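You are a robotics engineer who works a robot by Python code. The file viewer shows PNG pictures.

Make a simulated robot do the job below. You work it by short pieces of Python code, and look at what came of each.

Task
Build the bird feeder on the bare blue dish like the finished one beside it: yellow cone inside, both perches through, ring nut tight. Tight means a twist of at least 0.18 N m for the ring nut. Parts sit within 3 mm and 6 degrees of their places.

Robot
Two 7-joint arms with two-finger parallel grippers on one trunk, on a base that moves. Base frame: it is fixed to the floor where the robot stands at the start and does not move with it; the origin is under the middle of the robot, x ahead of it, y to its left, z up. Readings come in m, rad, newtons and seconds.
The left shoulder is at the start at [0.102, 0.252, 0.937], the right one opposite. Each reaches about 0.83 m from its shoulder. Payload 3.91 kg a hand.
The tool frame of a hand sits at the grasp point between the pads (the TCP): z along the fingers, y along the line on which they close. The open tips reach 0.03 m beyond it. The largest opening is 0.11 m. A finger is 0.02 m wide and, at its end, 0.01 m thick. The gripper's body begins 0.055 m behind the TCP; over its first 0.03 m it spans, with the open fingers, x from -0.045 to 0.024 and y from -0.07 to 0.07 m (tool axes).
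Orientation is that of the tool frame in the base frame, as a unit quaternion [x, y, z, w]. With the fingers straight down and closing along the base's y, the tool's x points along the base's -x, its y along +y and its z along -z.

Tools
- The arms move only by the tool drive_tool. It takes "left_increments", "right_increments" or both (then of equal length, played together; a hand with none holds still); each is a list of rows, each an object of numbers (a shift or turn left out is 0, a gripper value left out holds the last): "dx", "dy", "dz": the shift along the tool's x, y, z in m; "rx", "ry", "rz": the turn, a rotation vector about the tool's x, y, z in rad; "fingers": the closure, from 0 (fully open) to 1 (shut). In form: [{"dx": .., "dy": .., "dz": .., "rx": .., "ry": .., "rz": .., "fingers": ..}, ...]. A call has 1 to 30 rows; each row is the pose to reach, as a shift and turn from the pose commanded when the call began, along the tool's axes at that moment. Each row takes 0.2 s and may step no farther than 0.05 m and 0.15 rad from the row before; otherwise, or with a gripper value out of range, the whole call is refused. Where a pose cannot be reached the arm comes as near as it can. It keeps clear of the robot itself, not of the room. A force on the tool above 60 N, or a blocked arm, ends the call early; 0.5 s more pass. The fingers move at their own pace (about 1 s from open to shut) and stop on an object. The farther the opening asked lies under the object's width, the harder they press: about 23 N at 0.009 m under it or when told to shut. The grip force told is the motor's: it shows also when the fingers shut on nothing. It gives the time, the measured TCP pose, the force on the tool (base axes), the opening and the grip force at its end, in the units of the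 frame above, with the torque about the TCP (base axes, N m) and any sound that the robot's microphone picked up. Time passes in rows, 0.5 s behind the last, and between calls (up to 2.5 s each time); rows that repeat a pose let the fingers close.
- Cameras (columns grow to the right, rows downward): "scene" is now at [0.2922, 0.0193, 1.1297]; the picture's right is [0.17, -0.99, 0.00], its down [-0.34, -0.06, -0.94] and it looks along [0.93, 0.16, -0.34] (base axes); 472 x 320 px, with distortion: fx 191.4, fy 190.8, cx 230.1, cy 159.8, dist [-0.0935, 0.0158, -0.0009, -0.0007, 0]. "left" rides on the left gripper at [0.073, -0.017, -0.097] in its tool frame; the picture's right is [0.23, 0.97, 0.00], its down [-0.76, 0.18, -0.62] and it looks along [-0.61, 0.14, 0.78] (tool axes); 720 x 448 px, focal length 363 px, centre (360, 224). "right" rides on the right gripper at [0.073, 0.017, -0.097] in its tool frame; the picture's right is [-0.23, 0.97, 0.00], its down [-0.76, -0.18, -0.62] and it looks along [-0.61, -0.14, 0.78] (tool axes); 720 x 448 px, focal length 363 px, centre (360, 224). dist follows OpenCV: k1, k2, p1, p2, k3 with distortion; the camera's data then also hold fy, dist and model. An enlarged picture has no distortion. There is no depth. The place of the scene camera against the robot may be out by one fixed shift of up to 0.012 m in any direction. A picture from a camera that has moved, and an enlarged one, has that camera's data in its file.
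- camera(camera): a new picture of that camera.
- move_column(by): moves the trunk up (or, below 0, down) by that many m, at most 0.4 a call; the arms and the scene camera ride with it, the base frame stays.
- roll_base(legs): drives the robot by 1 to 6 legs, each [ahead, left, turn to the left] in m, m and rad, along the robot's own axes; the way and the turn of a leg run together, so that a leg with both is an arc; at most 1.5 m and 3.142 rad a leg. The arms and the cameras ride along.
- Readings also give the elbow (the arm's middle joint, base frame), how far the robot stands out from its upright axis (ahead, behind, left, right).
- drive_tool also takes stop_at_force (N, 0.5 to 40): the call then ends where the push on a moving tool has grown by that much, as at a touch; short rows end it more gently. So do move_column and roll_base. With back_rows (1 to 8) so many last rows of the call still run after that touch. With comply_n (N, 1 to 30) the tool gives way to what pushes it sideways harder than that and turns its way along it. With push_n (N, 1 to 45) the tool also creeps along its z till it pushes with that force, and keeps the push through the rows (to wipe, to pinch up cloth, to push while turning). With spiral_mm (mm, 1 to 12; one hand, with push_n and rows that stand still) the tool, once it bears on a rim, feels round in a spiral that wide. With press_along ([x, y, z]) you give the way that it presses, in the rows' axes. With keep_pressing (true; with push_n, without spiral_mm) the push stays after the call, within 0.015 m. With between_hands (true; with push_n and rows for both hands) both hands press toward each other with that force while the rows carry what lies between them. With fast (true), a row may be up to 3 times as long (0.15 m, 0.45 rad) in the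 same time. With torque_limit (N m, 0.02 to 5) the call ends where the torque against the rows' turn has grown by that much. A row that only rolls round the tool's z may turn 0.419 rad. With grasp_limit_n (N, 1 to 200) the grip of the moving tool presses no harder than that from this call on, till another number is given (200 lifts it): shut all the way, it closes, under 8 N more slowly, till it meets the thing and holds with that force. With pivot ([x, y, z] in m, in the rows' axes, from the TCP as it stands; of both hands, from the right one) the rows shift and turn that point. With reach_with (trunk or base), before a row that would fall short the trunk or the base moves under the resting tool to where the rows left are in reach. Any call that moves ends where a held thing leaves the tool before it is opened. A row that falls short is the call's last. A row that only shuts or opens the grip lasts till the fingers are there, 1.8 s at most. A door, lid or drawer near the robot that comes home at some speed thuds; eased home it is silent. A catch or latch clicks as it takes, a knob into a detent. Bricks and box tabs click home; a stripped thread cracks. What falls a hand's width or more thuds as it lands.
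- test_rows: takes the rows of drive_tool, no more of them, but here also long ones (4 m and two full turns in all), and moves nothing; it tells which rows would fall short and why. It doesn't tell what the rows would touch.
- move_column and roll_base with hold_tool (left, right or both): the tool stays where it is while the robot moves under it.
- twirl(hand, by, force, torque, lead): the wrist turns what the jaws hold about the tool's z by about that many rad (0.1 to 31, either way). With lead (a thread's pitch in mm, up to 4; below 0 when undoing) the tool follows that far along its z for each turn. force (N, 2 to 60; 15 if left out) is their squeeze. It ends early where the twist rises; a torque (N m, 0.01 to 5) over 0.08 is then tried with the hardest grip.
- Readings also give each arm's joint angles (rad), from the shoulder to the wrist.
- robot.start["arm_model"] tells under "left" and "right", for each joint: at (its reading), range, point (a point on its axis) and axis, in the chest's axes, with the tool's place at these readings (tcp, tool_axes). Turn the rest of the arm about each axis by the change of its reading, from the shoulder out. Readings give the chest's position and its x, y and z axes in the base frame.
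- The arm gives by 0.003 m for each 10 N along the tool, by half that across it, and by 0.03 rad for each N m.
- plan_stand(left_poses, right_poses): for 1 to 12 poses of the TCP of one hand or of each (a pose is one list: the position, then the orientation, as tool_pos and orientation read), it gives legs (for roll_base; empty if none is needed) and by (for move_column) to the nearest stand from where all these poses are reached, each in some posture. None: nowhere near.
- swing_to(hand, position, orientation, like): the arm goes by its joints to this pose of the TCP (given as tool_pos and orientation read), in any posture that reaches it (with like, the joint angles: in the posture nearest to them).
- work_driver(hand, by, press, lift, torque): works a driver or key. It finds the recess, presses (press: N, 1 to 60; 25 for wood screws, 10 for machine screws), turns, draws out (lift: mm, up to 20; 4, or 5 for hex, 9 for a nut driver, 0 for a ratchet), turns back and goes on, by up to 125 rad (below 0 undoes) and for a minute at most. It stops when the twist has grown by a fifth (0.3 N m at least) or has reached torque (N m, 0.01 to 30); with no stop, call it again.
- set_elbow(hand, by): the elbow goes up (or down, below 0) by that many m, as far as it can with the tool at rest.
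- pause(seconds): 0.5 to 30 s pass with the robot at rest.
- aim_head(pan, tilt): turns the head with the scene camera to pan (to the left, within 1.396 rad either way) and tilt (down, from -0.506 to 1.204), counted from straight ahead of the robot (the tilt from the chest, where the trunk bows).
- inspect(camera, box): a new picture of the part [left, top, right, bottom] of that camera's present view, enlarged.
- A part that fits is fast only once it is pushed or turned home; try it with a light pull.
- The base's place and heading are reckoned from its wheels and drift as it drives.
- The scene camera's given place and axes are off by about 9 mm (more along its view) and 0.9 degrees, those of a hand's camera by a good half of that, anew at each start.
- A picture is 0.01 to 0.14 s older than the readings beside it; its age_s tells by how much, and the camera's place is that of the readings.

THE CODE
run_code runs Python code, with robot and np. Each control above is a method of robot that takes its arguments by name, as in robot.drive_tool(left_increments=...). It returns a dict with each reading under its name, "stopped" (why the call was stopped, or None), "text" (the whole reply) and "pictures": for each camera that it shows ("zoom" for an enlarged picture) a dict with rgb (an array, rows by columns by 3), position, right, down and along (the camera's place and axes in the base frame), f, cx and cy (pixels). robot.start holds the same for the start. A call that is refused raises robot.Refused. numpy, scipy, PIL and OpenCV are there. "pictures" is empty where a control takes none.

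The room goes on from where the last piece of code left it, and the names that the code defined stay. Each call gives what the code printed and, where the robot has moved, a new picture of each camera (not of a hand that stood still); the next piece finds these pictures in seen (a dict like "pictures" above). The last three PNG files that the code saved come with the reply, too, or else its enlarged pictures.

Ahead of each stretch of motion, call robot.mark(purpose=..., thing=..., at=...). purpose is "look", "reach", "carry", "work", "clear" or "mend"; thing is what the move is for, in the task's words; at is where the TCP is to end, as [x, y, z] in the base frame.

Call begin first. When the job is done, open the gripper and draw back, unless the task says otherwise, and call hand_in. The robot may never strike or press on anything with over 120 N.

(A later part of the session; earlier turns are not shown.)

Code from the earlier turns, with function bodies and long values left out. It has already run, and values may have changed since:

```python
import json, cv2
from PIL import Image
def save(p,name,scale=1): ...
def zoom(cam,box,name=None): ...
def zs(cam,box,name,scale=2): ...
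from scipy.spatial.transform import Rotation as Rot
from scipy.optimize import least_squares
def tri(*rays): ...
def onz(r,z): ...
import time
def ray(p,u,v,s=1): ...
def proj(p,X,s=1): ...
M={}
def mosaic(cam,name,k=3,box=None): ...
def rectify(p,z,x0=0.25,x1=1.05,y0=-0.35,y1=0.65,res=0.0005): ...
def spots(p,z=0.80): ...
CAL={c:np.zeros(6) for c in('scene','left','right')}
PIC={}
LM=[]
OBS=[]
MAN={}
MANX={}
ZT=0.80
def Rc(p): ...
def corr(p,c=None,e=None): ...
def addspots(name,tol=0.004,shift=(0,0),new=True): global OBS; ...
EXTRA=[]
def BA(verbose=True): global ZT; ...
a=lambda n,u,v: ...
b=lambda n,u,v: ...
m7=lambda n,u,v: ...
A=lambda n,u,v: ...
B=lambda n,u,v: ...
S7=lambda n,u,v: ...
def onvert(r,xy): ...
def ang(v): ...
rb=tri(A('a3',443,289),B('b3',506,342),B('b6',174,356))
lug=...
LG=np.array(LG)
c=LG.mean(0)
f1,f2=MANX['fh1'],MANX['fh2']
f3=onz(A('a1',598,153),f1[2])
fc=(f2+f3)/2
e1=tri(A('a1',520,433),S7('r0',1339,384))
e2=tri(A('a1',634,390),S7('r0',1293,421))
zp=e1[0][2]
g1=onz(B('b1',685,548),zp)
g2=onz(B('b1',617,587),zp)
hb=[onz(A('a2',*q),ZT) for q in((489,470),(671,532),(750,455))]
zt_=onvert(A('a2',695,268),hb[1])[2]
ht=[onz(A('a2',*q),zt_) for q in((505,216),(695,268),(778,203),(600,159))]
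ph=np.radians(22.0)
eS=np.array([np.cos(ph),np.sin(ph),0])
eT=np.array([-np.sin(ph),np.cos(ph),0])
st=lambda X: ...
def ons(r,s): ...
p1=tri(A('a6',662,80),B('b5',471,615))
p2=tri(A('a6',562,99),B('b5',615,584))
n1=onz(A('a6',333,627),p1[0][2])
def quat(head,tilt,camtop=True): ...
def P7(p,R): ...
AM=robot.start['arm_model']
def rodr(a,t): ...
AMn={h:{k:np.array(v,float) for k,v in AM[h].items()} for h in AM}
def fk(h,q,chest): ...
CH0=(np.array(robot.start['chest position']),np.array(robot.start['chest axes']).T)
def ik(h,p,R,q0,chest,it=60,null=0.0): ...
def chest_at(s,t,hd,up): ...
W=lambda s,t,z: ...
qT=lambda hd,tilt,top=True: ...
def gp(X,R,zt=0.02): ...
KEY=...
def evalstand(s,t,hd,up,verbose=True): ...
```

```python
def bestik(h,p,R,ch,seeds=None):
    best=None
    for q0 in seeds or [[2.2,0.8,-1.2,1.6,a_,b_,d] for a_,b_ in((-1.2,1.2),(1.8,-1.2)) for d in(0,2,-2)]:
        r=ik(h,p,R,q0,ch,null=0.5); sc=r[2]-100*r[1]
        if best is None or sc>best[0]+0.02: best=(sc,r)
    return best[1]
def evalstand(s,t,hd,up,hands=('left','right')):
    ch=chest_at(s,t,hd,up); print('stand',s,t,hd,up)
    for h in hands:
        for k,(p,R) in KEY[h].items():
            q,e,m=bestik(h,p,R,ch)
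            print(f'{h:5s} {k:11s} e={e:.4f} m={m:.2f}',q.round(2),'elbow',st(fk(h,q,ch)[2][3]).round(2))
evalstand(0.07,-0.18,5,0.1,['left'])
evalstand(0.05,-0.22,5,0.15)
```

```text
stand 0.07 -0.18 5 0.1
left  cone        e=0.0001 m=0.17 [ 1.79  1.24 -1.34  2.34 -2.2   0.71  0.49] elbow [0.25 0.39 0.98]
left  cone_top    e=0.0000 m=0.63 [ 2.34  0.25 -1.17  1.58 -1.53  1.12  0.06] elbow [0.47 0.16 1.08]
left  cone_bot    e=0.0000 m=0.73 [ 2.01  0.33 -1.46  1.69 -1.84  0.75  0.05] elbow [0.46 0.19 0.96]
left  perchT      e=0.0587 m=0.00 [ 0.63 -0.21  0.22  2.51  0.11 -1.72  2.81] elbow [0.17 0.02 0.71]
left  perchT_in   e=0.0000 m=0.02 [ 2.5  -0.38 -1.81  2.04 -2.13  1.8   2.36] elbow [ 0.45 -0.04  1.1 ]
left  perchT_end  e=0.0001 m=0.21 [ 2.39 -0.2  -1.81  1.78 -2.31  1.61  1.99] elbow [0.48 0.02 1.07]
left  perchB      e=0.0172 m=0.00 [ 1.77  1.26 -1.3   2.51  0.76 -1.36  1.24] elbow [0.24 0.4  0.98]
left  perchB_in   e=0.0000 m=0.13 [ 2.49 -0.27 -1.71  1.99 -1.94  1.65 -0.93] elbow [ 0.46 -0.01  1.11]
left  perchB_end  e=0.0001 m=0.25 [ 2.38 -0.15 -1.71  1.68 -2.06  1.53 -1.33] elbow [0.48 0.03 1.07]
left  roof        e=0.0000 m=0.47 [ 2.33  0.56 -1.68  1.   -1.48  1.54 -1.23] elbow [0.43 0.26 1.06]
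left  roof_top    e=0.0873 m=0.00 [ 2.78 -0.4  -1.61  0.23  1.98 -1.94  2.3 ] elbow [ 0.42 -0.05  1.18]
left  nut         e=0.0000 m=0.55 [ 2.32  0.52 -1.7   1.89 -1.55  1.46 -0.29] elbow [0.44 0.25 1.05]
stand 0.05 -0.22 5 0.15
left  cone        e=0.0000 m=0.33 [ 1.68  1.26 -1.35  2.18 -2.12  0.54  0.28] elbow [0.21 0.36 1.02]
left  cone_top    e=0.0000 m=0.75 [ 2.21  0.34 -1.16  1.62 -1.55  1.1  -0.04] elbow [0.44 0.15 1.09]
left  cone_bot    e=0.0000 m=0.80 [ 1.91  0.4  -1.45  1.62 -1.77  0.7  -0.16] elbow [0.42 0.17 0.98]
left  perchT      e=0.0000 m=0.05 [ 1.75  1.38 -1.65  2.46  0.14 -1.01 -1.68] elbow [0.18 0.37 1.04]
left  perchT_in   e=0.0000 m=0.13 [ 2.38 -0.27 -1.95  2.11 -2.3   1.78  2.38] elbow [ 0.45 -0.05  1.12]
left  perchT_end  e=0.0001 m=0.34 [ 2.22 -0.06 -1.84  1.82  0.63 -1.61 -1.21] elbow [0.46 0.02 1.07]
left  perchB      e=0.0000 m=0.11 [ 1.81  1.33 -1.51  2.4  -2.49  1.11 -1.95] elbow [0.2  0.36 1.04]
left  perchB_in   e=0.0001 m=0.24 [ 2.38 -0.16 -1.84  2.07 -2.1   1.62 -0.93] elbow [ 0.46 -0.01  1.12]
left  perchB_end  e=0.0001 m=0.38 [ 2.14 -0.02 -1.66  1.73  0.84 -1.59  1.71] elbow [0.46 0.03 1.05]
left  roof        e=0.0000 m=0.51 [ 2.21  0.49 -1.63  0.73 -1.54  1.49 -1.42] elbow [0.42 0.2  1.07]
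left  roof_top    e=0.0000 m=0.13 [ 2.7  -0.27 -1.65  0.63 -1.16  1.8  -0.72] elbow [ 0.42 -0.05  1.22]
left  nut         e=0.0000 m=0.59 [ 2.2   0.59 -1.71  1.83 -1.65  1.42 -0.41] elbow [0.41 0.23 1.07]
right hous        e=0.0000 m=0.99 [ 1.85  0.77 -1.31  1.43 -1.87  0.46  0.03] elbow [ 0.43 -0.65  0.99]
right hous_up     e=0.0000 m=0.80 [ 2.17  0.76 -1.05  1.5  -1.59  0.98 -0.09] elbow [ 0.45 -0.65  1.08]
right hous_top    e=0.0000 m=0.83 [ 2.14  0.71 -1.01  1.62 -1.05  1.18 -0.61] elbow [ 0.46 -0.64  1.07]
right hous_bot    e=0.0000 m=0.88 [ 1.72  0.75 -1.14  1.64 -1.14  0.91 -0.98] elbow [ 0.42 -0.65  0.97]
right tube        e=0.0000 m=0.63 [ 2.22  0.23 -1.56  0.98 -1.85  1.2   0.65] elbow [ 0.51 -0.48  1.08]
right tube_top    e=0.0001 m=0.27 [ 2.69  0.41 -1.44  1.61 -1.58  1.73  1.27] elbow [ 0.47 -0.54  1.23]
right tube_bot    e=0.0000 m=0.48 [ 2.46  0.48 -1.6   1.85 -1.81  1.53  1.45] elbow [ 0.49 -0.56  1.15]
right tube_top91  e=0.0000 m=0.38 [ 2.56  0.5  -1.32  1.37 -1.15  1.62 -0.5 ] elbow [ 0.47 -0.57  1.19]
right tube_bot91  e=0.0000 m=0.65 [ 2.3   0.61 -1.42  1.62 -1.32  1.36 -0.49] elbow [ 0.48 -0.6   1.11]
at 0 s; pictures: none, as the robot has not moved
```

```python
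CMD={h:[np.array(robot.start[h+'_tool_pos']),Rot.from_quat(robot.start[h+'_orientation'])] for h in('left','right')}
def row(p0,R0,p,R,f=None):
    d=R0.inv().apply(np.array(p)-p0); r=(R0.inv()*R).as_rotvec()
    o=dict(dx=float(d[0]),dy=float(d[1]),dz=float(d[2]),rx=float(r[0]),ry=float(r[1]),rz=float(r[2]))
    if f is not None: o['fingers']=float(np.clip(f,0,1))
    return o
def torobot(p,R,s,t,hd,up,mirror=False):
    Rz=Rot.from_rotvec([0,0,ph+np.radians(hd)]); p=Rz.inv().apply(p-s*eS-t*eT)-[0,0,up]; R=Rz.inv()*R
    if mirror:
        Mi=np.diag([1,-1,1.]); p=Mi@p; R=Rot.from_matrix(Mi@R.as_matrix()@Mi)
    return p,R
for stand in((0.05,-0.22,5,0.15),(0.05,-0.28,12,0.15),(0.02,-0.28,15,0.15)):
    for ks in(['perchB_end','perchB_in','perchB'],['perchT_end','perchT_in'],['cone_top','cone_bot','cone']):
        rows=[row(*CMD['right'],*torobot(*KEY['left'][k],*stand,True)) for k in ks]
        t=time.time(); print(stand,ks,robot.test_rows(right_increments=rows)['text'],round(time.time()-t,1))
```

```text
(0.05, -0.22, 5, 0.15) ['perchB_end', 'perchB_in', 'perchB'] every row is in reach 0.2
(0.05, -0.22, 5, 0.15) ['perchT_end', 'perchT_in'] every row is in reach 0.3
(0.05, -0.22, 5, 0.15) ['cone_top', 'cone_bot', 'cone'] every row is in reach 0.2
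(0.05, -0.28, 12, 0.15) ['perchB_end', 'perchB_in', 'perchB'] every row is in reach 0.2
(0.05, -0.28, 12, 0.15) ['perchT_end', 'perchT_in'] every row is in reach 0.2
(0.05, -0.28, 12, 0.15) ['cone_top', 'cone_bot', 'cone'] every row is in reach 0.2
(0.02, -0.28, 15, 0.15) ['perchB_end', 'perchB_in', 'perchB'] every row is in reach 0.2
(0.02, -0.28, 15, 0.15) ['perchT_end', 'perchT_in'] every row is in reach 0.2
(0.02, -0.28, 15, 0.15) ['cone_top', 'cone_bot', 'cone'] every row is in reach 0.2
at 0 s; pictures: scene
```

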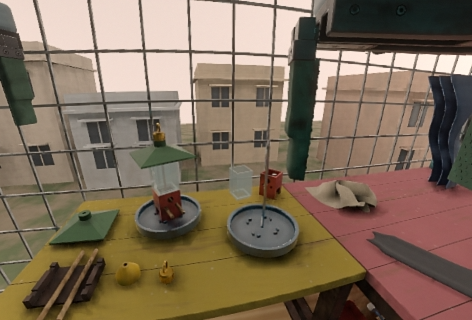

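```python
print('pink corner',st(onz(S7('r0',325,150),ZT)),st(onz(S7('r0',10,450),ZT)),st(onz(S7('r0',590,415),ZT)))
print(robot.plan_stand(right_poses=[P7([-0.6,-1.2,0.9],quat(0,0))])['text'])
def probe(s,t,hd,up=0.1):
    ch=chest_at(s,t,hd,up); o={}
    for h in('left','right'):
        o[h+'_poses']=[]
        for q in([2.2,0.0,-1.5,0.45,0,0,0],[2.2,1.5,-1.5,0.45,0,0,0],[2.2,0.7,-1.5,0.45,0,0,0]):
            x,R,_,_=fk(h,q,ch); o[h+'_poses'].append(P7(x,Rot.from_matrix(R)))
    r=robot.plan_stand(**o)
    if r['legs'] is None: print((s,t,hd),None); return
    L=np.array(r['legs']).reshape(-1,3).sum(0); print((s,t,hd),'->',st(np.r_[L[:2],0])[:2],np.degrees(L[2])-22,r['by'])
for q in((0.05,-0.15,8),(0.05,-0.22,8),(0.05,-0.28,8),(0.1,-0.3,8),(0.15,-0.35,8),(0.15,-0.1,8),(0.22,-0.1,8),(0.3,-0.1,8)): probe(*q)
```

```text
pink corner [ 0.2764 -0.4227  0.7986] [ 0.2739 -0.7613  0.7986] [ 0.4754 -0.424   0.7986]
legs: [[-0.375, -0.6, 0.0]]
by: 0.0
(0.05, -0.15, 8) None
(0.05, -0.22, 8) None
(0.05, -0.28, 8) None
(0.1, -0.3, 8) None
(0.15, -0.35, 8) None
(0.15, -0.1, 8) None
(0.22, -0.1, 8) None
(0.3, -0.1, 8) None
at 0 s; pictures: scene
```

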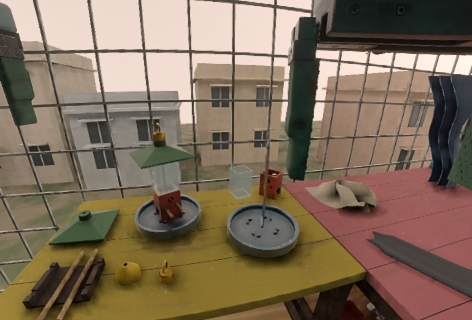

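```python
for h,tt in(('right',-0.3),('right',-0.5),('right',-0.7),('left',-0.4),('left',-0.2),('left',0.0)):
    for s0 in(0.7,0.76,0.82,0.88,0.94,1.0):
        r=robot.plan_stand(**{h+'_poses':[P7(W(s0,tt,0.9),qT(0,0,False))]})
        if r['legs'] is None: print(h,tt,s0,None); break
        L=np.array(r['legs']).reshape(-1,3).sum(0); x=st(np.r_[L[:2],0])[:2]
        print(h,tt,s0,'->',x,round(np.degrees(L[2])-22),r['by'],'to pink corner',np.linalg.norm(x-[.276,-.423]).round(3))
```

```text
right -0.3 0.7 -> [ 0.1391 -0.0562] -7 0.0 to pink corner 0.392
right -0.3 0.76 -> [ 0.1391 -0.0562] 8 0.0 to pink corner 0.392
right -0.3 0.82 -> [ 0.1391 -0.0562] 38 0.0 to pink corner 0.392
right -0.3 0.88 -> [0.1672 0.0133] 38 0.1 to pink corner 0.45
right -0.3 0.94 -> [0.1672 0.0133] 38 0.1 to pink corner 0.45
right -0.3 1.0 None
right -0.5 0.7 -> [ 0.1391 -0.0562] 8 0.0 to pink corner 0.392
right -0.5 0.76 -> [ 0.111  -0.1257] 38 0.0 to pink corner 0.34
right -0.5 0.82 -> [ 0.111  -0.1257] 38 0.1 to pink corner 0.34
right -0.5 0.88 -> [ 0.111  -0.1257] 38 0.1 to pink corner 0.34
right -0.5 0.94 None
right -0.7 0.7 -> [ 0.0829 -0.1953] 38 0.1 to pink corner 0.299
right -0.7 0.76 -> [ 0.0829 -0.1953] 38 0.1 to pink corner 0.299
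right -0.7 0.82 -> [-0.0161 -0.6406] 68 0.1 to pink corner 0.364
right -0.7 0.88 None
left -0.4 0.7 -> [ 0.111  -0.1257] -52 0.0 to pink corner 0.34
left -0.4 0.76 -> [ 0.0829 -0.1953] -52 0.0 to pink corner 0.299
left -0.4 0.82 -> [ 0.111  -0.1257] -82 0.0 to pink corner 0.34
left -0.4 0.88 -> [ 0.111  -0.1257] -82 0.1 to pink corner 0.34
left -0.4 0.94 None
left -0.2 0.7 -> [ 0.111  -0.1257] -22 0.0 to pink corner 0.34
left -0.2 0.76 -> [ 0.1391 -0.0562] -37 0.0 to pink corner 0.392
left -0.2 0.82 -> [ 0.1391 -0.0562] -52 0.0 to pink corner 0.392
left -0.2 0.88 -> [ 0.1391 -0.0562] -82 0.0 to pink corner 0.392
left -0.2 0.94 -> [0.1672 0.0133] -82 0.1 to pink corner 0.45
left -0.2 1.0 -> [0.1672 0.0133] -82 0.1 to pink corner 0.45
left 0.0 0.7 -> [ 0.0695 -0.0281] -22 0.0 to pink corner 0.446
left 0.0 0.76 -> [ 0.1391 -0.0562] -22 0.0 to pink corner 0.392
left 0.0 0.82 -> [ 0.1391 -0.0562] -37 0.0 to pink corner 0.392
left 0.0 0.88 -> [ 0.1391 -0.0562] -52 0.0 to pink corner 0.392
left 0.0 0.94 -> [0.1672 0.0133] -52 0.0 to pink corner 0.45
left 0.0 1.0 -> [0.1672 0.0133] -52 0.0 to pink corner 0.45
at 0 s; pictures: scene
```

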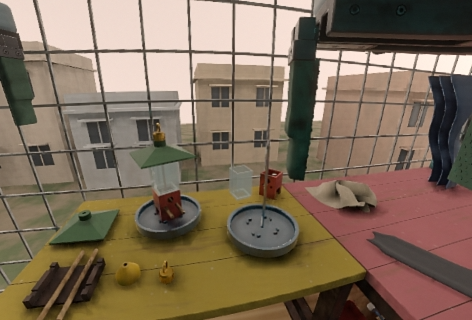

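```python
KEY['left']['roof']=gp(W(.732,.181,.84),qT(-45,25)); KEY['left']['roof_top']=gp(W(.639,-.258,1.09),qT(-45,25))
lk=['cone','cone_top','perchB','perchB_in','perchB_end','roof','roof_top','nut']; rk=['hous','hous_top','hous_bot','tube','tube_top','tube_bot']
r=robot.plan_stand(left_poses=[P7(*KEY['left'][k]) for k in lk],right_poses=[P7(*KEY['right'][k]) for k in rk]); print(r['text'])
if r['legs'] is not None:
    L=np.array(r['legs']).reshape(-1,3).sum(0); print(st(np.r_[L[:2],0])[:2],np.degrees(L[2])-22)
def quick(s,t,hd,up):
    ch=chest_at(s,t,hd,up); o=[]
    for h,ks in(('left',lk),('right',rk)):
        for k in ks:
            q,e,m=ik(h,*KEY[h][k],[2.2,0.6,-1.4,1.6,-1.6,1.2,0],ch,null=0.5); o.append(m-20*e)
    return np.array(o)
print(lk,rk)
for s,t in((0.0,-0.25),(0.03,-0.21),(0.06,-0.18),(0.02,-0.17)):
    for hd in(0,8,16):
        for up in(0.1,0.2): print((s,t,hd,up),quick(s,t,hd,up).round(2))
```

```text
legs: [[0.15, -0.15, 0.0], [0.0, 0.0, 0.524]]
by: 0.1
[ 0.0829 -0.1953] 8.022988464855139
['cone', 'cone_top', 'perchB', 'perchB_in', 'perchB_end', 'roof', 'roof_top', 'nut'] ['hous', 'hous_top', 'hous_bot', 'tube', 'tube_top', 'tube_bot']
(0.0, -0.25, 0, 0.1) [ 0.42  0.67  0.2   0.37  0.55  0.69  0.39  0.52  0.82  0.65  0.85 -0.8   0.24  0.47]
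(0.0, -0.25, 0, 0.2) [ 0.55  0.82  0.31  0.44  0.54  0.62  0.55  0.65  0.75  0.83  0.8  -0.92  0.38  0.58]
(0.0, -0.25, 8, 0.1) [0.53 0.62 0.3  0.36 0.38 0.11 0.33 0.54 1.02 0.7  1.03 0.42 0.22 0.43]
(0.0, -0.25, 8, 0.2) [ 0.66  0.68  0.37  0.33  0.36 -0.26  0.43  0.65  1.03  0.87  1.05  0.36  0.36  0.55]
(0.0, -0.25, 16, 0.1) [ 0.67  0.39  0.43  0.23  0.2  -0.83  0.02  0.54  1.05  0.73  0.87  0.69  0.18  0.39]
(0.0, -0.25, 16, 0.2) [ 0.79  0.45  0.43  0.21  0.18 -1.06  0.18  0.64  1.08  0.88  0.97  0.78  0.31  0.51]
(0.03, -0.21, 0, 0.1) [0.27 0.67 0.05 0.34 0.45 0.74 0.38 0.53 0.99 0.69 0.98 0.35 0.23 0.45]
(0.03, -0.21, 0, 0.2) [0.4  0.81 0.18 0.3  0.42 0.92 0.54 0.64 0.93 0.84 0.96 0.33 0.37 0.56]
(0.03, -0.21, 8, 0.1) [0.38 0.58 0.16 0.21 0.28 0.72 0.29 0.55 1.05 0.72 0.87 0.69 0.2  0.41]
(0.03, -0.21, 8, 0.2) [0.51 0.64 0.26 0.2  0.26 0.76 0.38 0.65 1.17 0.88 0.98 0.69 0.33 0.53]
(0.03, -0.21, 16, 0.1) [0.51 0.37 0.28 0.09 0.1  0.42 0.03 0.55 0.92 0.74 0.73 0.68 0.14 0.36]
(0.03, -0.21, 16, 0.2) [0.63 0.43 0.32 0.1  0.1  0.03 0.15 0.62 1.05 0.74 0.83 0.85 0.28 0.48]
(0.06, -0.18, 0, 0.1) [ 0.14  0.66 -0.71  0.21  0.35  0.77  0.37  0.54  1.05  0.71  0.89  0.59  0.22  0.43]
(0.06, -0.18, 0, 0.2) [0.28 0.76 0.07 0.18 0.33 0.96 0.52 0.63 1.07 0.86 0.99 0.58 0.35 0.54]
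(0.06, -0.18, 8, 0.1) [0.25 0.56 0.04 0.1  0.19 0.76 0.26 0.55 0.93 0.74 0.73 0.69 0.17 0.39]
(0.06, -0.18, 8, 0.2) [0.38 0.61 0.17 0.1  0.18 0.92 0.34 0.64 1.06 0.74 0.84 0.84 0.31 0.47]
(0.06, -0.18, 16, 0.1) [ 0.37  0.36  0.16 -0.14  0.03  0.74  0.03  0.56  0.8   0.74  0.61  0.66  0.11  0.33]
(0.06, -0.18, 16, 0.2) [0.5  0.41 0.24 0.   0.03 0.78 0.12 0.6  0.92 0.62 0.72 0.83 0.25 0.33]
(0.02, -0.17, 0, 0.1) [0.26 0.65 0.05 0.24 0.33 0.75 0.37 0.54 1.02 0.65 0.92 0.42 0.24 0.46]
(0.02, -0.17, 0, 0.2) [0.4  0.75 0.18 0.22 0.31 0.93 0.47 0.65 0.95 0.78 0.98 0.4  0.38 0.57]
(0.02, -0.17, 8, 0.1) [0.38 0.47 0.17 0.12 0.15 0.74 0.13 0.55 1.07 0.67 0.92 0.7  0.2  0.41]
(0.02, -0.17, 8, 0.2) [0.51 0.53 0.25 0.11 0.14 0.78 0.24 0.64 1.2  0.82 1.03 0.77 0.33 0.54]
(0.02, -0.17, 16, 0.1) [ 0.52  0.25  0.3  -0.16 -0.4   0.43 -3.07  0.52  1.    0.68  0.78  0.69  0.14  0.36]
(0.02, -0.17, 16, 0.2) [ 0.64  0.31  0.31 -0.   -0.51  0.08 -0.36  0.5   1.12  0.79  0.89  0.86  0.27  0.46]
at 0 s; pictures: scene
```

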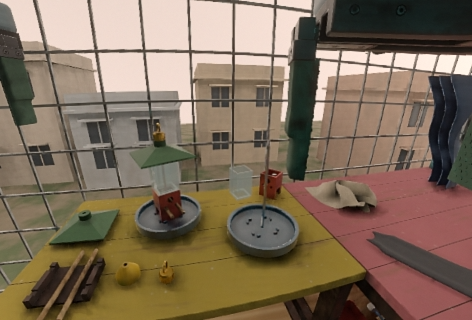

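```python
LOG=[]
def show(r,keys=None):
    global LAST
    LAST=r; LOG.append({k:v for k,v in r.items() if k!='pictures'}); print(r['text'])
robot.mark(purpose='reach',thing='yellow cone',at=[0.466,0.36,1.299])
r=robot.move_column(by=0.17); show(r)
if not r['stopped']:
    robot.mark(purpose='reach',thing='yellow cone',at=[float(v) for v in W(.451,.187,1.299)])
    r=robot.roll_base(legs=[[0.056,-0.2165,0.4887]]); show(r)
    r=robot.aim_head(pan=0.05,tilt=0.80); show(r)
```

```text
time_s: 2.6
left_tool_pos: [0.4676, 0.3607, 1.2975]
left_orientation: [0.0, 1.0, 0.0, -0.002]
left_wrist_force: [0.0, -0.4, 0.2]
left_wrist_torque: [-0.02, 0.02, 0.03]
left_opening: 0.1102
left_grip_force: 0.1
left_joint angles: [0.131, 2.517, 0.749, 1.196, 2.367, -1.946, 0.328]
left_elbow: [0.199, 0.4315, 1.3573]
right_tool_pos: [0.4276, -0.0654, 1.2729]
right_orientation: [0.0, 1.0, -0.001, -0.001]
right_wrist_force: [0.2, 0.0, 0.8]
right_wrist_torque: [-0.03, 0.0, -0.01]
right_opening: 0.1102
right_grip_force: 0.1
right_joint angles: [2.787, 0.276, -1.429, 1.326, -0.937, 2.011, -1.895]
right_elbow: [0.319, -0.3147, 1.3189]
trunk travel left (down, up): [-0.367, 0.147]
robot x, y, heading: [0.0042, 0.0048, -0.0]
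stands out: [0.515, 0.302, 0.508, 0.385]
chest position: [0.0533, 0.0005, 1.1116]
chest axes: [[0.8696, 0.0, -0.4938], [0.0, 1.0, 0.0], [0.4938, 0.0, 0.8696]]
head pan, tilt: [0.166, 0.351]
time_s: 5.5
left_tool_pos: [0.3435, 0.3495, 1.2998]
left_orientation: [-0.246, 0.969, 0.0, -0.001]
left_wrist_force: [1.0, -0.1, 0.2]
left_wrist_torque: [-0.03, 0.0, -0.01]
left_opening: 0.1102
left_grip_force: 0.0
left_joint angles: [0.133, 2.519, 0.75, 1.192, 2.367, -1.948, 0.326]
left_elbow: [0.0754, 0.2811, 1.3544]
right_tool_pos: [0.5126, -0.0455, 1.2748]
right_orientation: [-0.247, 0.969, -0.001, -0.001]
right_wrist_force: [-0.9, 1.4, 0.5]
right_wrist_torque: [0.01, 0.0, -0.01]
right_opening: 0.1102
right_grip_force: 0.1
right_joint angles: [2.791, 0.276, -1.429, 1.326, -0.937, 2.012, -1.895]
right_elbow: [0.5346, -0.3177, 1.3204]
trunk travel left (down, up): [-0.367, 0.147]
robot x, y, heading: [0.1039, -0.1899, 0.494]
stands out: [0.513, 0.302, 0.507, 0.386]
chest position: [0.1525, -0.1648, 1.1122]
chest axes: [[0.7644, 0.4151, -0.4934], [-0.4769, 0.8789, 0.0005], [0.4339, 0.2349, 0.8698]]
head pan, tilt: [0.166, 0.351]
time_s: 6.8
left_tool_pos: [0.3433, 0.35, 1.2996]
left_orientation: [-0.246, 0.969, 0.0, -0.001]
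left_wrist_force: [0.4, 0.5, 0.2]
left_wrist_torque: [0.02, -0.02, 0.01]
left_opening: 0.1102
left_grip_force: 0.0
left_joint angles: [0.133, 2.519, 0.75, 1.192, 2.367, -1.948, 0.326]
left_elbow: [0.0754, 0.2811, 1.3544]
right_tool_pos: [0.5125, -0.045, 1.2749]
right_orientation: [-0.247, 0.969, -0.001, -0.001]
right_wrist_force: [-0.7, 0.7, 0.1]
right_wrist_torque: [0.03, -0.05, 0.03]
right_opening: 0.1102
right_grip_force: 0.1
right_joint angles: [2.791, 0.276, -1.429, 1.326, -0.937, 2.012, -1.895]
right_elbow: [0.5346, -0.3177, 1.3204]
trunk travel left (down, up): [-0.367, 0.147]
robot x, y, heading: [0.104, -0.19, 0.494]
stands out: [0.513, 0.302, 0.507, 0.385]
chest position: [0.1524, -0.1644, 1.1122]
chest axes: [[0.7644, 0.415, -0.4934], [-0.4771, 0.8788, 0.0], [0.4336, 0.2354, 0.8698]]
head pan, tilt: [0.051, 0.798]
at 7 s; pictures: scene, right, left
```

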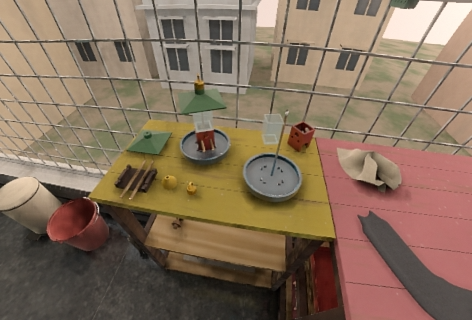

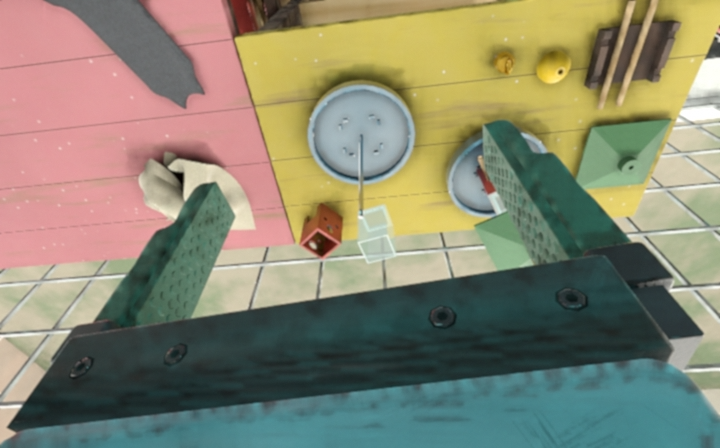

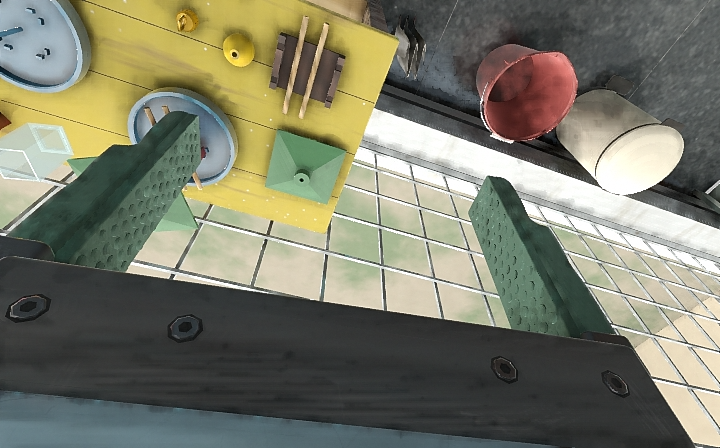

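```python
for p in M.values(): p['stand']=0
CUR=1
STD={0:np.zeros(3)}
def corr(p,c=None,e=None,sd=None):
    if c is None: c=CAL[p['cam']]
    if e is None: e=PIC.get(p.get('pose',p.get('name')),np.zeros(6))
    if sd is None: sd=STD
    R=Rc(p); d=c+e; pos=np.array(p['position'])+R@d[:3]
    R2=R@Rot.from_rotvec(d[3:]).as_matrix()
    k=p.get('stand',CUR)
    if k in sd:
        Rz=rodr([0,0,1],sd[k][2]); c0=np.array([.65,.1,0]); pos=Rz@(pos-c0)+c0+[sd[k][0],sd[k][1],0]; R2=Rz@R2
    q=dict(p); q['position']=pos; q['right'],q['down'],q['along']=R2.T
    return q
def BA(verbose=True):
    global ZT
    cams=list(CAL); pics=sorted({M[o[0]].get('pose',o[0]) for o in OBS}|{M[n].get('pose',n) for v in MAN.values() for n,_ in v})
    mk=list(MAN); sk=list(STD)
    for k in mk:
        if k not in MANX: MANX[k]=tri(*[ray(corr(M[n]),*uv) for n,uv in MAN[k]])[0]
    x0=np.concatenate([np.concatenate([CAL[c] for c in cams]),np.concatenate([PIC.get(n,np.zeros(6)) for n in pics]),[ZT],np.array(LM).ravel()]+[MANX[k] for k in mk]+[STD[k] for k in sk])
    names=sorted({o[0] for o in OBS}|{n for v in MAN.values() for n,_ in v})
    idx={n:np.array([o[1] for o in OBS if o[0]==n],int) for n in names}; uvs={n:np.array([o[2] for o in OBS if o[0]==n]).reshape(-1,2) for n in names}
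    midx={n:np.array([i for i,k in enumerate(mk) for m,_ in MAN[k] if m==n],int) for n in names}; muv={n:np.array([uv for k in mk for m,uv in MAN[k] if m==n]).reshape(-1,2) for n in names}
    L0=np.array(LM)
    def unpack(x):
        C=dict(zip(cams,x[:18].reshape(3,6))); i=18+6*len(pics); E=dict(zip(pics,x[18:i].reshape(-1,6)))
        T=x[i+1+2*len(LM):].reshape(-1,3)
        return C,E,x[i],x[i+1:i+1+2*len(LM)].reshape(-1,2),T[:len(mk)],dict(zip(sk,T[len(mk):]))
    def res(x,rep=False):
        C,E,zt,L,MX,SD=unpack(x); r=[]
        for n in names:
            p=M[n]; q=corr(p,C[p['cam']],E[p.get('pose',n)],SD)
            X=np.vstack([np.c_[L[idx[n]],np.full(len(idx[n]),zt)],MX[midx[n]]]); U=np.vstack([uvs[n],muv[n]])
            dep=(X-q['position'])@q['along']
            sg=np.hypot(0.00006,0.0002*dep); sg[len(idx[n]):]*=2.5
            e=(proj(q,X)-U)/p['f']*(dep/sg)[:,None]
            en=np.linalg.norm(e,axis=1)
            if rep and len(X)>3: print(n,len(X),'rms',en.mean().round(2),'max',en.max().round(1),'E',(E[p.get('pose',n)]*1000).round(1))
            r.append((e/(1+(en[:,None]/2.5)**2)**0.35).ravel())
        for c in cams:
            s=(np.array([.005,.005,.008,.01,.01,.01]) if c=='scene' else np.array([.003,.003,.004,.005,.005,.005]))
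            r.append(C[c]/s)
        for n in pics: r.append(E[n]/np.array([.0004]*3+[.001]*3))
        r.append((L-L0).ravel()/0.5)
        for k in sk: r.append(SD[k]/0.03)
        for f in EXTRA: r.append(f(C,zt))
        return np.concatenate(r)
    s=least_squares(res,x0,x_scale=0.001,max_nfev=25,ftol=1e-5)
    C,E,ZT,L,MX,SD=unpack(s.x)
    if verbose: res(s.x,True)
    CAL.update(C);PIC.update(E); LM[:]=list(L); MANX.update(dict(zip(mk,MX))); STD.update(SD)
    sd=np.sqrt(np.diag(np.linalg.pinv(s.jac.T@s.jac)))
    for i,c in enumerate(cams): print(c,(CAL[c]*1000).round(1),'sd',(sd[6*i:6*i+6]*1000).round(1))
    print('ZT',round(ZT,4),'sd',round(sd[18+6*len(pics)],4),'LM sd',np.median(sd[19+6*len(pics):]).round(4),'stands',STD)
p=mosaic('scene','s1',5,[85,70,345,245]); save(p,'s1.png')
p=mosaic('left','l1',4,[0,0,400,236]); save(p,'l1.png')
p=mosaic('right','r1',4,[230,0,720,280]); save(p,'r1.png',0.7)
for n in('l1','r1','s1'):
    M[n]['stand']=1; addspots(n,shift=None,new=False,tol=0.003)
```

```text
l1 spots 22 matched 22 shift [ 1.3 -4.8]
r1 spots 24 matched 21 shift [-0.8 -5.5]
s1 spots 29 matched 27 shift [ 3.8 -5. ]
at 7 s; pictures: s1.png, l1.png, r1.png
```

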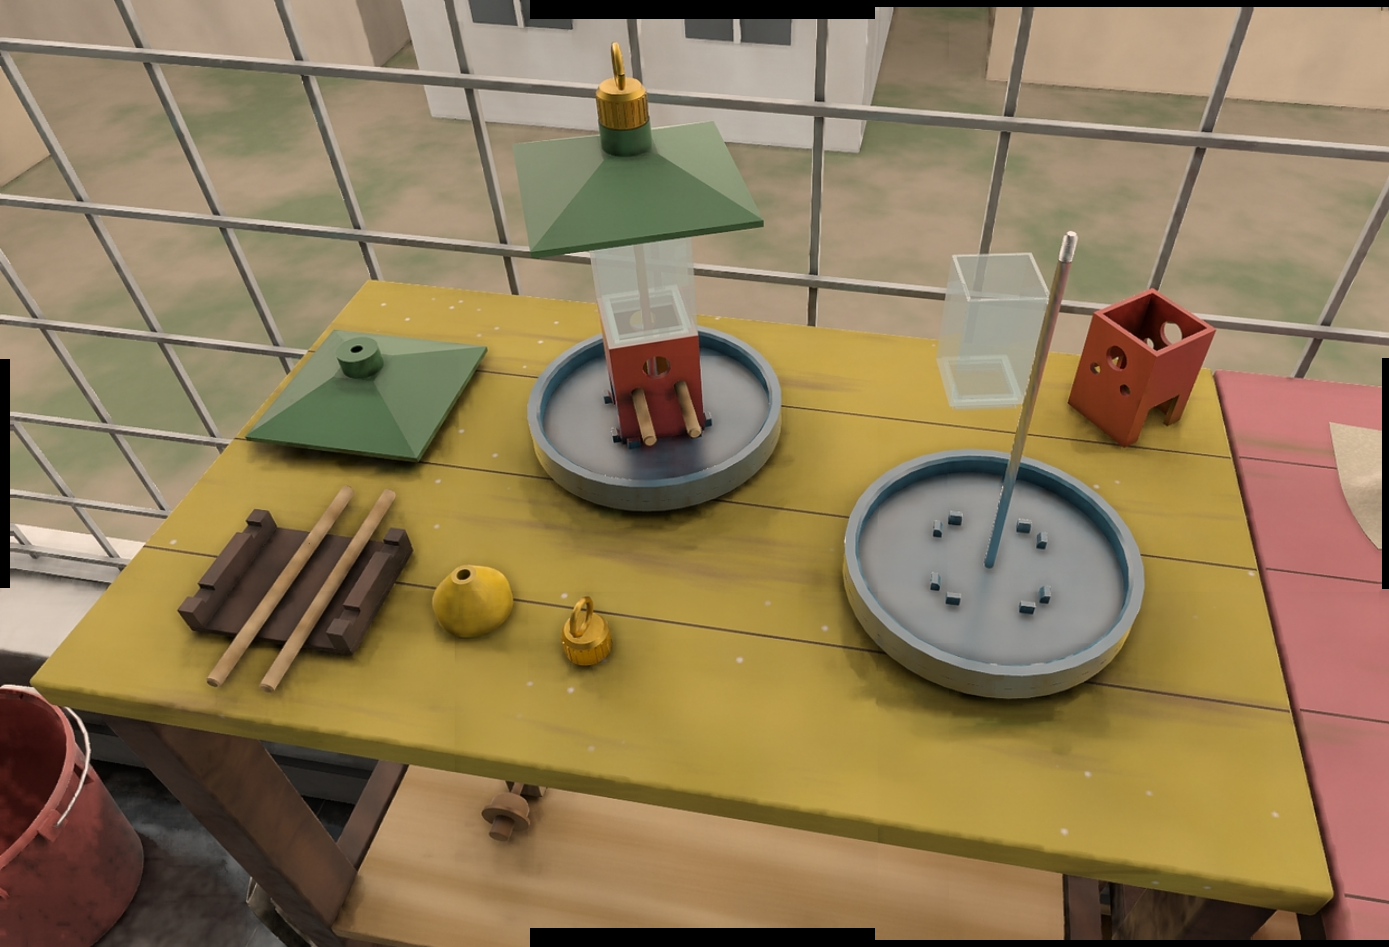

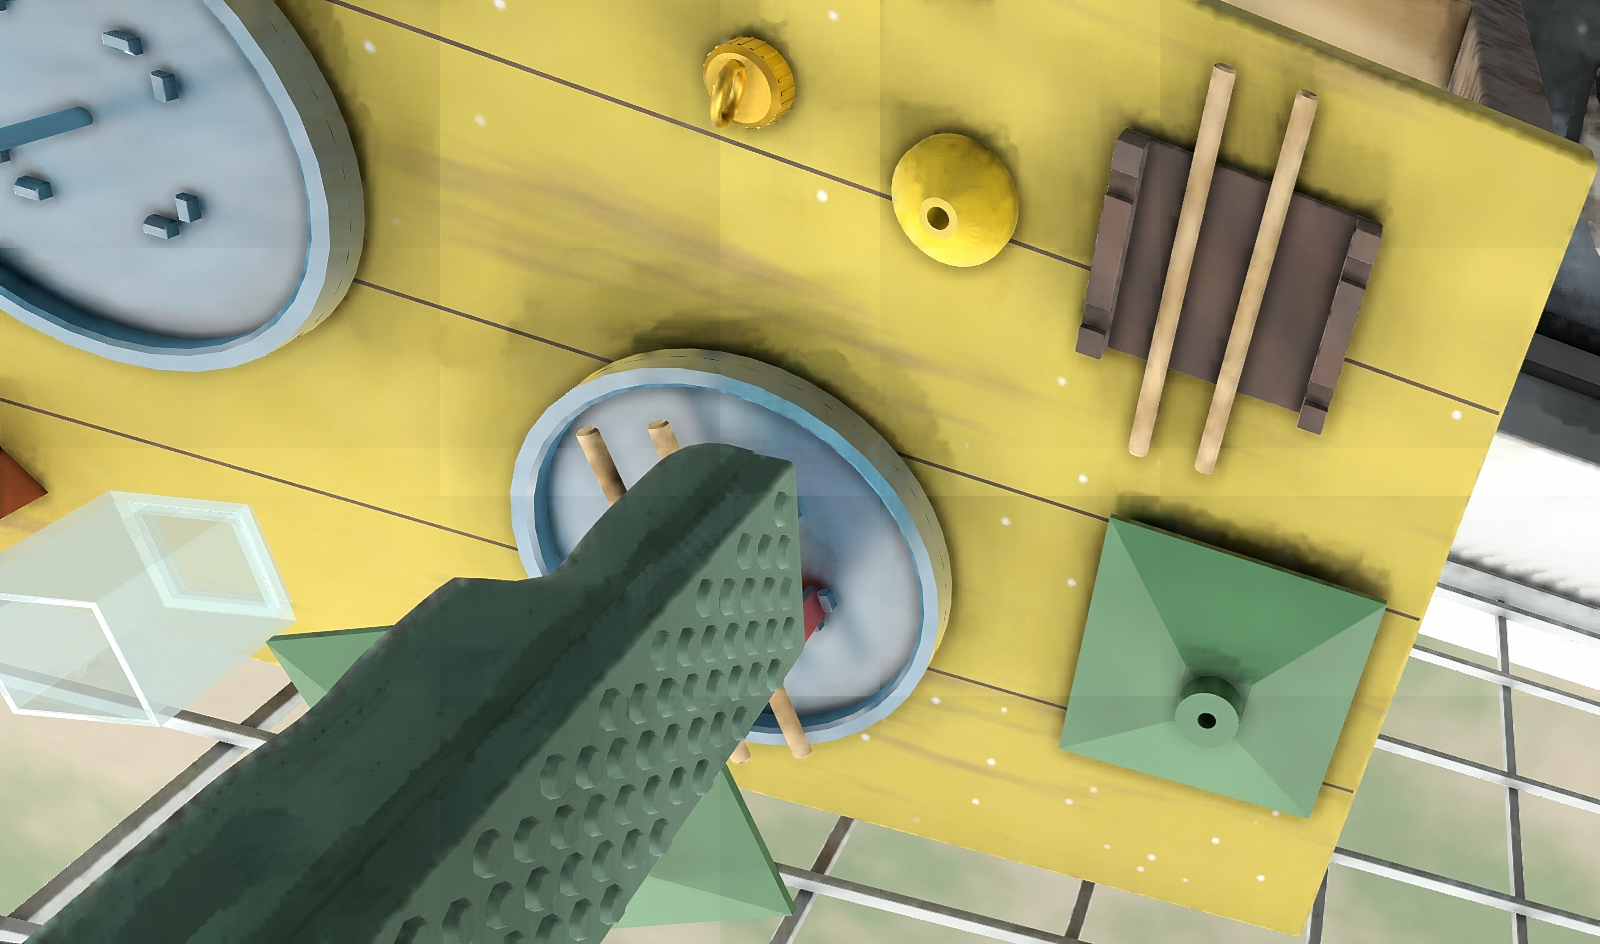

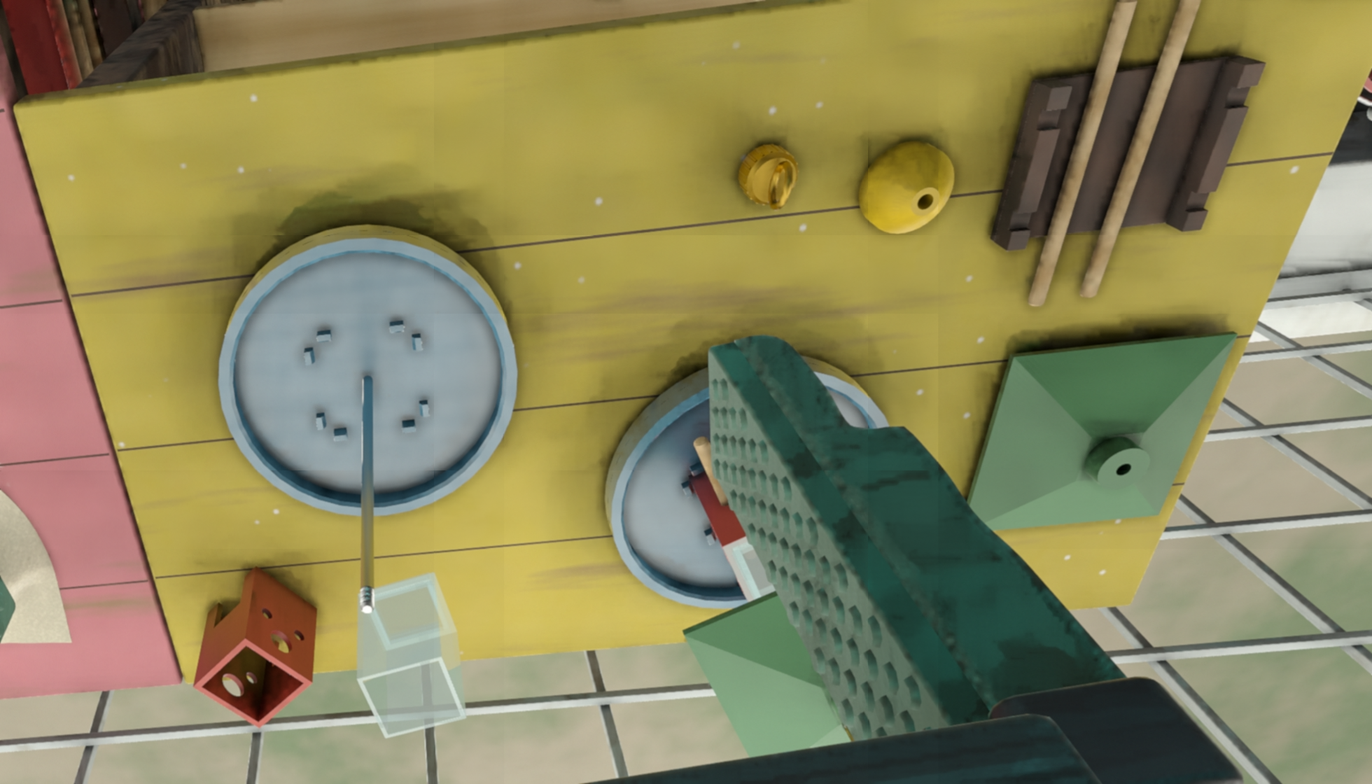

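```python
m1=lambda n,u,v:(n,np.array([u,v],float))
MAN['conetop']+= [m1('s1',463.5,575),m1('l1',938,218),m7('r1',925.5,201.5)]
MAN['rooftop']+= [m1('s1',357,349),m1('l1',1206.7,720.5),m7('r1',1123.5,469)]
MAN['rodtop']=[a('a8',454,321),m1('s1',1071,235),m7('r1',367,609)]
MAN['h1']=[a('a2',505,216),m1('s1',1094,314),m7('r1',311,683)]
MAN['h2']=[a('a2',695,268),m1('s1',1158,355),m7('r1',247,640)]
MAN['h3']=[a('a2',778,203),m1('s1',1216,329),m7('r1',195,686)]
MAN['h4']=[m1('s1',1152,290),m7('r1',259,726)]
MAN['t1']=[a('a2',138,150),m1('s1',952,256),m7('r1',466,717),m1('l1',159,725)]
MAN['t2']=[a('a2',232,223),m1('s1',968,300),m7('r1',440,657),m1('l1',96,602)]
MAN['t3']=[a('a2',417,187),m7('r1',358,679)]
MAN['t4']=[a('a2',315,118),m1('s1',1032,253),m7('r1',386,738),m1('l1',13,713)]
BA()
for n in('l1','r1','s1'): addspots(n,tol=0.002)
BA(); 
for k,v in MANX.items(): print(k,v,st(v))
```

```text
a2 7 rms 0.91 max 2.3 E [-0.1  0.1 -0.5  0.1 -0.3  0.2]
l0 24 rms 0.17 max 0.5 E [-0.1 -0.1  0.3 -0.4  0.  -0. ]
l1 27 rms 0.26 max 2.6 E [ 0.2  0.1 -0.3  0.2 -0.2  0.1]
r0 13 rms 0.3 max 0.6 E [ 0.2  0.5  0.  -0.6 -0.   0.1]
r1 32 rms 0.54 max 4.3 E [-0.1 -0.4 -0.1  0.5 -0.1 -0.1]
s0 33 rms 0.29 max 1.2 E [-0.1  0.1 -0.5  0.1 -0.3  0.2]
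s1 37 rms 0.47 max 2.9 E [ 0.1 -0.2  0.5 -0.1  0.4 -0.3]
scene [ 3.  -8.3  2.7  5.4  2.2 -5.3] sd [2.  1.4 1.4 0.9 2.1 1.4]
left [ 2.1  4.  -2.9 -5.4 -5.1  2.5] sd [2.  1.4 1.5 1.2 1.7 1.9]
right [  2.3   4.4 -10.5  -4.4  -2.6   0.1] sd [2.  1.4 1.4 1.2 1.7 1.9]
ZT 0.8058 sd 0.0018 LM sd 0.0019 stands {0: array([-0.0005,  0.0053,  0.0047])}
l1 spots 22 matched 21 shift [0 0]
r1 spots 24 matched 21 shift [0 0]
s1 spots 29 matched 29 shift [0 0]
a2 7 rms 0.91 max 2.3 E [-0.1  0.1 -0.5  0.1 -0.4  0.2]
l0 24 rms 0.17 max 0.5 E [-0.1 -0.   0.3 -0.4  0.  -0. ]
l1 27 rms 0.25 max 2.6 E [ 0.2  0.1 -0.3  0.2 -0.2  0.1]
r0 13 rms 0.3 max 0.6 E [ 0.2  0.5  0.  -0.7 -0.   0.1]
r1 35 rms 0.5 max 4.3 E [-0.1 -0.4 -0.1  0.5 -0.1 -0.1]
s0 33 rms 0.29 max 1.2 E [-0.1  0.1 -0.5  0.1 -0.4  0.2]
s1 39 rms 0.45 max 2.9 E [ 0.1 -0.2  0.5 -0.1  0.4 -0.3]
scene [ 3.  -8.3  2.7  5.5  2.2 -5.3] sd [2.  1.4 1.4 0.9 2.1 1.4]
left [ 2.1  4.  -2.9 -5.5 -5.1  2.5] sd [2.  1.4 1.5 1.2 1.7 1.9]
right [  2.3   4.5 -10.5  -4.4  -2.6   0.1] sd [2.  1.4 1.4 1.2 1.7 1.9]
ZT 0.8058 sd 0.0018 LM sd 0.0019 stands {0: array([-0.0006,  0.0053,  0.0047])}
conetop [0.5121 0.2551 0.8359] [0.5703 0.0447 0.8359]
fh1 [0.6595 0.2571 0.8996] [ 0.7078 -0.0086  0.8996]
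fh2 [0.697  0.2977 0.8994] [0.7578 0.0149 0.8994]
rooftop [0.6114 0.4481 0.8539] [0.7347 0.1864 0.8539]
froofc [0.6109 0.2558 0.9939] [0.6622 0.0084 0.9939]
rodtop [0.6904 0.0063 1.0427] [ 0.6425 -0.2528  1.0427]
h1 [0.8765 0.0193 0.8852] [ 0.8199 -0.3104  0.8852]
h2 [ 0.8523 -0.0301  0.8857] [ 0.779  -0.3472  0.8857]
h3 [ 0.8984 -0.0548  0.8868] [ 0.8124 -0.3874  0.8868]
h4 [ 0.9241 -0.0059  0.8853] [ 0.8546 -0.3517  0.8853]
t1 [0.8624 0.12   0.9036] [ 0.8445 -0.2118  0.9036]
t2 [0.8183 0.0882 0.9035] [ 0.7917 -0.2247  0.9035]
t3 [0.8483 0.0433 0.9046] [ 0.8028 -0.2777  0.9046]
t4 [0.8945 0.0748 0.9039] [ 0.8574 -0.2658  0.9039]
at 7 s; pictures: none, as the robot has not moved
```

```python
for rd,n in((robot.start,'0'),(LAST,'1')):
    for h in('left','right'):
        p=M[h[0]+n]; R=Rot.from_quat(rd[h+'_orientation'])
        print(h,R.inv().apply(p['position']-rd[h+'_tool_pos']),R.inv().apply([p['right'],p['along']]).ravel())
def crop(p,uv,half=60,s=4,marks=None,grid=True):
    x0=int(round(uv[0]-half)); y0=int(round(uv[1]-half))
    im=Image.fromarray(p['rgb']).crop((x0,y0,x0+2*half,y0+2*half)).resize((2*half*s,2*half*s),Image.BICUBIC)
    im=np.array(im)
    if marks is not None:
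        for m in np.array(marks).reshape(-1,2): cv2.circle(im,(int(round((m[0]-x0)*s-.5)),int(round((m[1]-y0)*s-.5))),1,(255,0,255),-1)
    if grid:
        step=20 if half<=100 else 50
        for x in range((x0//step+1)*step,x0+2*half,step):
            cv2.line(im,((x-x0)*s,0),((x-x0)*s,8),(0,0,255),1); cv2.putText(im,str(x),((x-x0)*s-14,20),0,0.4,(0,0,255),1)
        for y in range((y0//step+1)*step,y0+2*half,step):
            cv2.line(im,(0,(y-y0)*s),(8,(y-y0)*s),(0,0,255),1); cv2.putText(im,str(y),(10,(y-y0)*s+4),0,0.4,(0,0,255),1)
    return im
ims=[crop(M[n],np.array(uv)/0.7,100,3) for n,uv in(('l0',(405,280)),('l0',(1010,410)),('r0',(1030,300)),('r0',(465,420)))]
save(np.vstack([np.hstack(ims[:2]),np.hstack(ims[2:])]),'f.png')
```

```text
left [ 0.0732 -0.0155 -0.097 ] [ 0.2275  0.9738  0.001  -0.6073  0.1411  0.7819]
right [ 0.0735  0.0173 -0.0962] [-0.227   0.9739 -0.0001 -0.6068 -0.1414  0.7822]
left [ 0.074  -0.0177 -0.0954] [ 0.2273  0.9738  0.0016 -0.6081  0.1406  0.7814]
right [ 0.0723  0.0172 -0.0974] [-0.2286  0.9735 -0.0001 -0.6069 -0.1425  0.7818]
at 7 s; pictures: f.png
```

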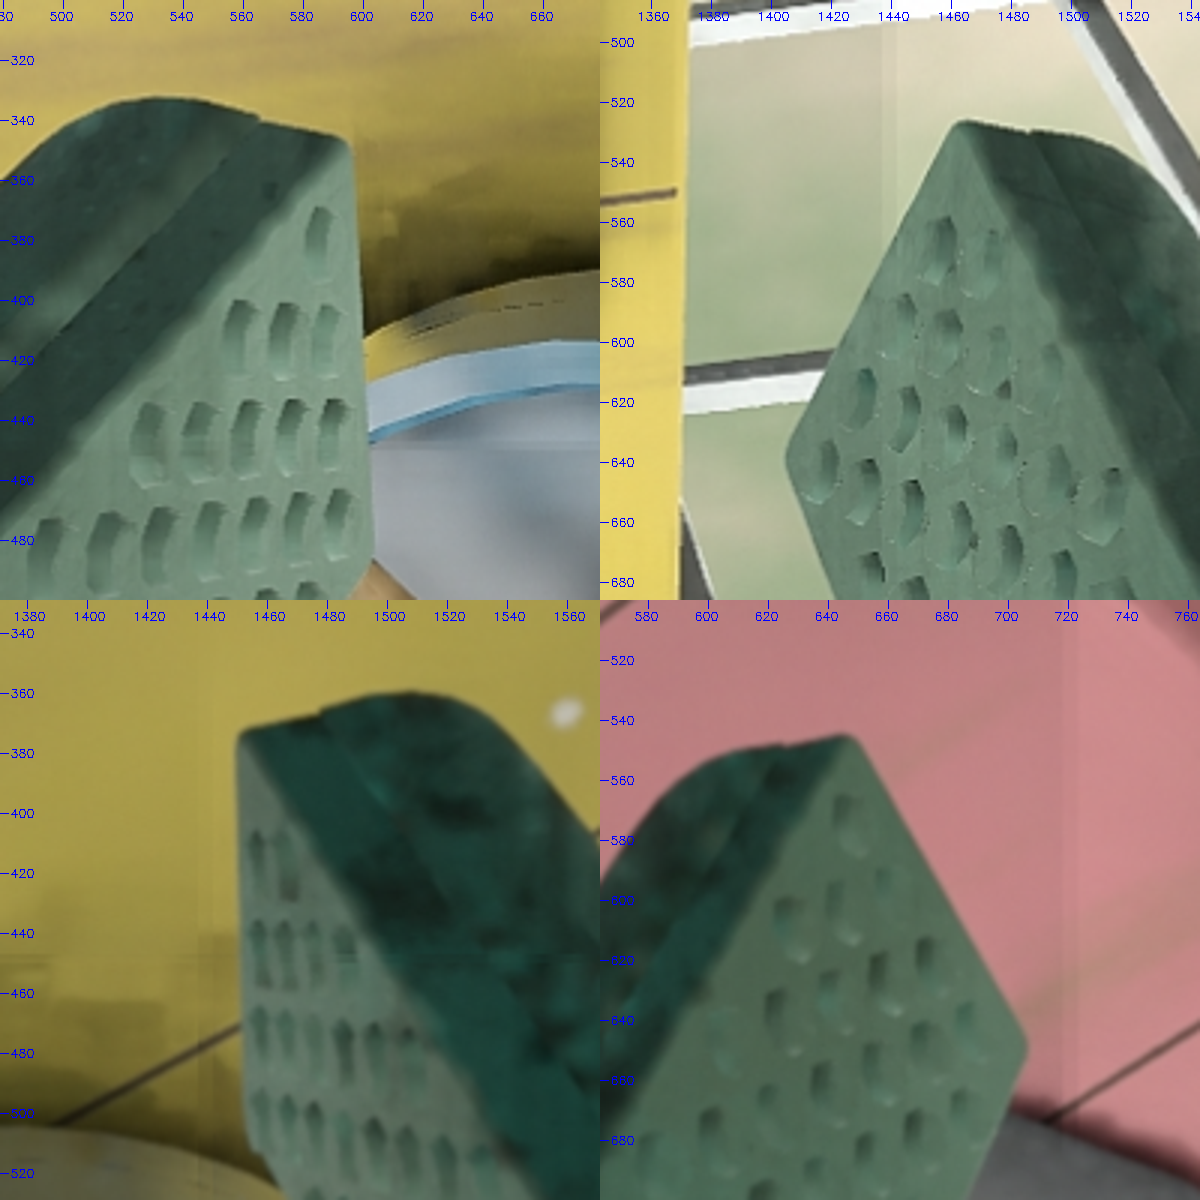

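```python
def nomcam(h):
    sg=1 if h=='left' else -1
    r=np.array([0.2276*sg,0.97375,0]); al=np.array([-0.6072,0.1419*sg,0.7818]); r/=np.linalg.norm(r); al-=r*(r@al); al/=np.linalg.norm(al)
    return dict(position=np.array([0.0732,-0.017*sg,-0.0967]),right=r,along=al,down=np.cross(al,r),cam=h,name='nom',stand=-1)
def toolcam(p,c=None):
    q=dict(p); q.update(nomcam(p['cam'])); q['pose']='nom'; return corr(q,c)
FING={'left':[((1,-1),(596.5,346)),((-1,-1),(604,490)),((1,1),(1462,525)),((-1,1),(1404,638.5))],'right':[((1,1),(1450,372.5)),((-1,1),(1452.5,510)),((1,-1),(649,544)),((-1,-1),(707.5,649))]}
def fingpts(h,c=None):
    q=toolcam(M[h[0]+'0'],c); out=[]
    for (sx,sy),uv in FING[h]:
        o,d=ray(q,*uv); out.append(o+d*(sy*0.0551-o[1])/d[1])
    return np.array(out)
for h in FING: print(h); print(fingpts(h)*1000); print(fingpts(h,np.zeros(6))*1000)
for h in FING:
    def f(x):
        c=CAL[h].copy(); c[:3]=x[:3]; q=toolcam(M[h[0]+'0'],c)
        return np.concatenate([proj(q,[sx*x[3],sy*0.0551,0.03])-uv for (sx,sy),uv in FING[h]])
    s=least_squares(f,[0,0,0,0.01]); print(h,s.x*1000,s.fun.round(1),CAL[h]*1000)
```

```text
left
[[ 16.0265 -55.1     10.8559]
 [ -1.8382 -55.1     10.8441]
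 [  6.2665  55.1     30.7393]
 [-14.0269  55.1     30.4607]]
[[ 19.9269 -55.1     10.6911]
 [  2.7469 -55.1     11.0276]
 [  6.5157  55.1     39.2815]
 [-14.1758  55.1     38.9173]]
right
[[  3.6556  55.1     35.3076]
 [-18.9464  55.1     35.7851]
 [ 12.2628 -55.1     17.8426]
 [ -5.9491 -55.1     17.6013]]
[[ -3.0127  55.1     56.2021]
 [-27.0391  55.1     56.6332]
 [ 12.3051 -55.1     25.064 ]
 [ -5.3307 -55.1     24.9485]]
left [6.0286 0.4954 3.7516 9.739 ] [ 0.3 -0.6  0.2 -2.2  0.5  1.  -1.2  2.1] [ 2.0711  4.0093 -2.9398 -5.4706 -5.1314  2.4875]
right [ 5.3747 -0.5836 -5.3598  9.8775] [-0.6  0.8  0.2 -3.1 -1.2 -0.4  1.7  2.8] [  2.3382   4.4681 -10.4696  -4.4321  -2.5894   0.1173]
at 7 s; pictures: none, as the robot has not moved
```

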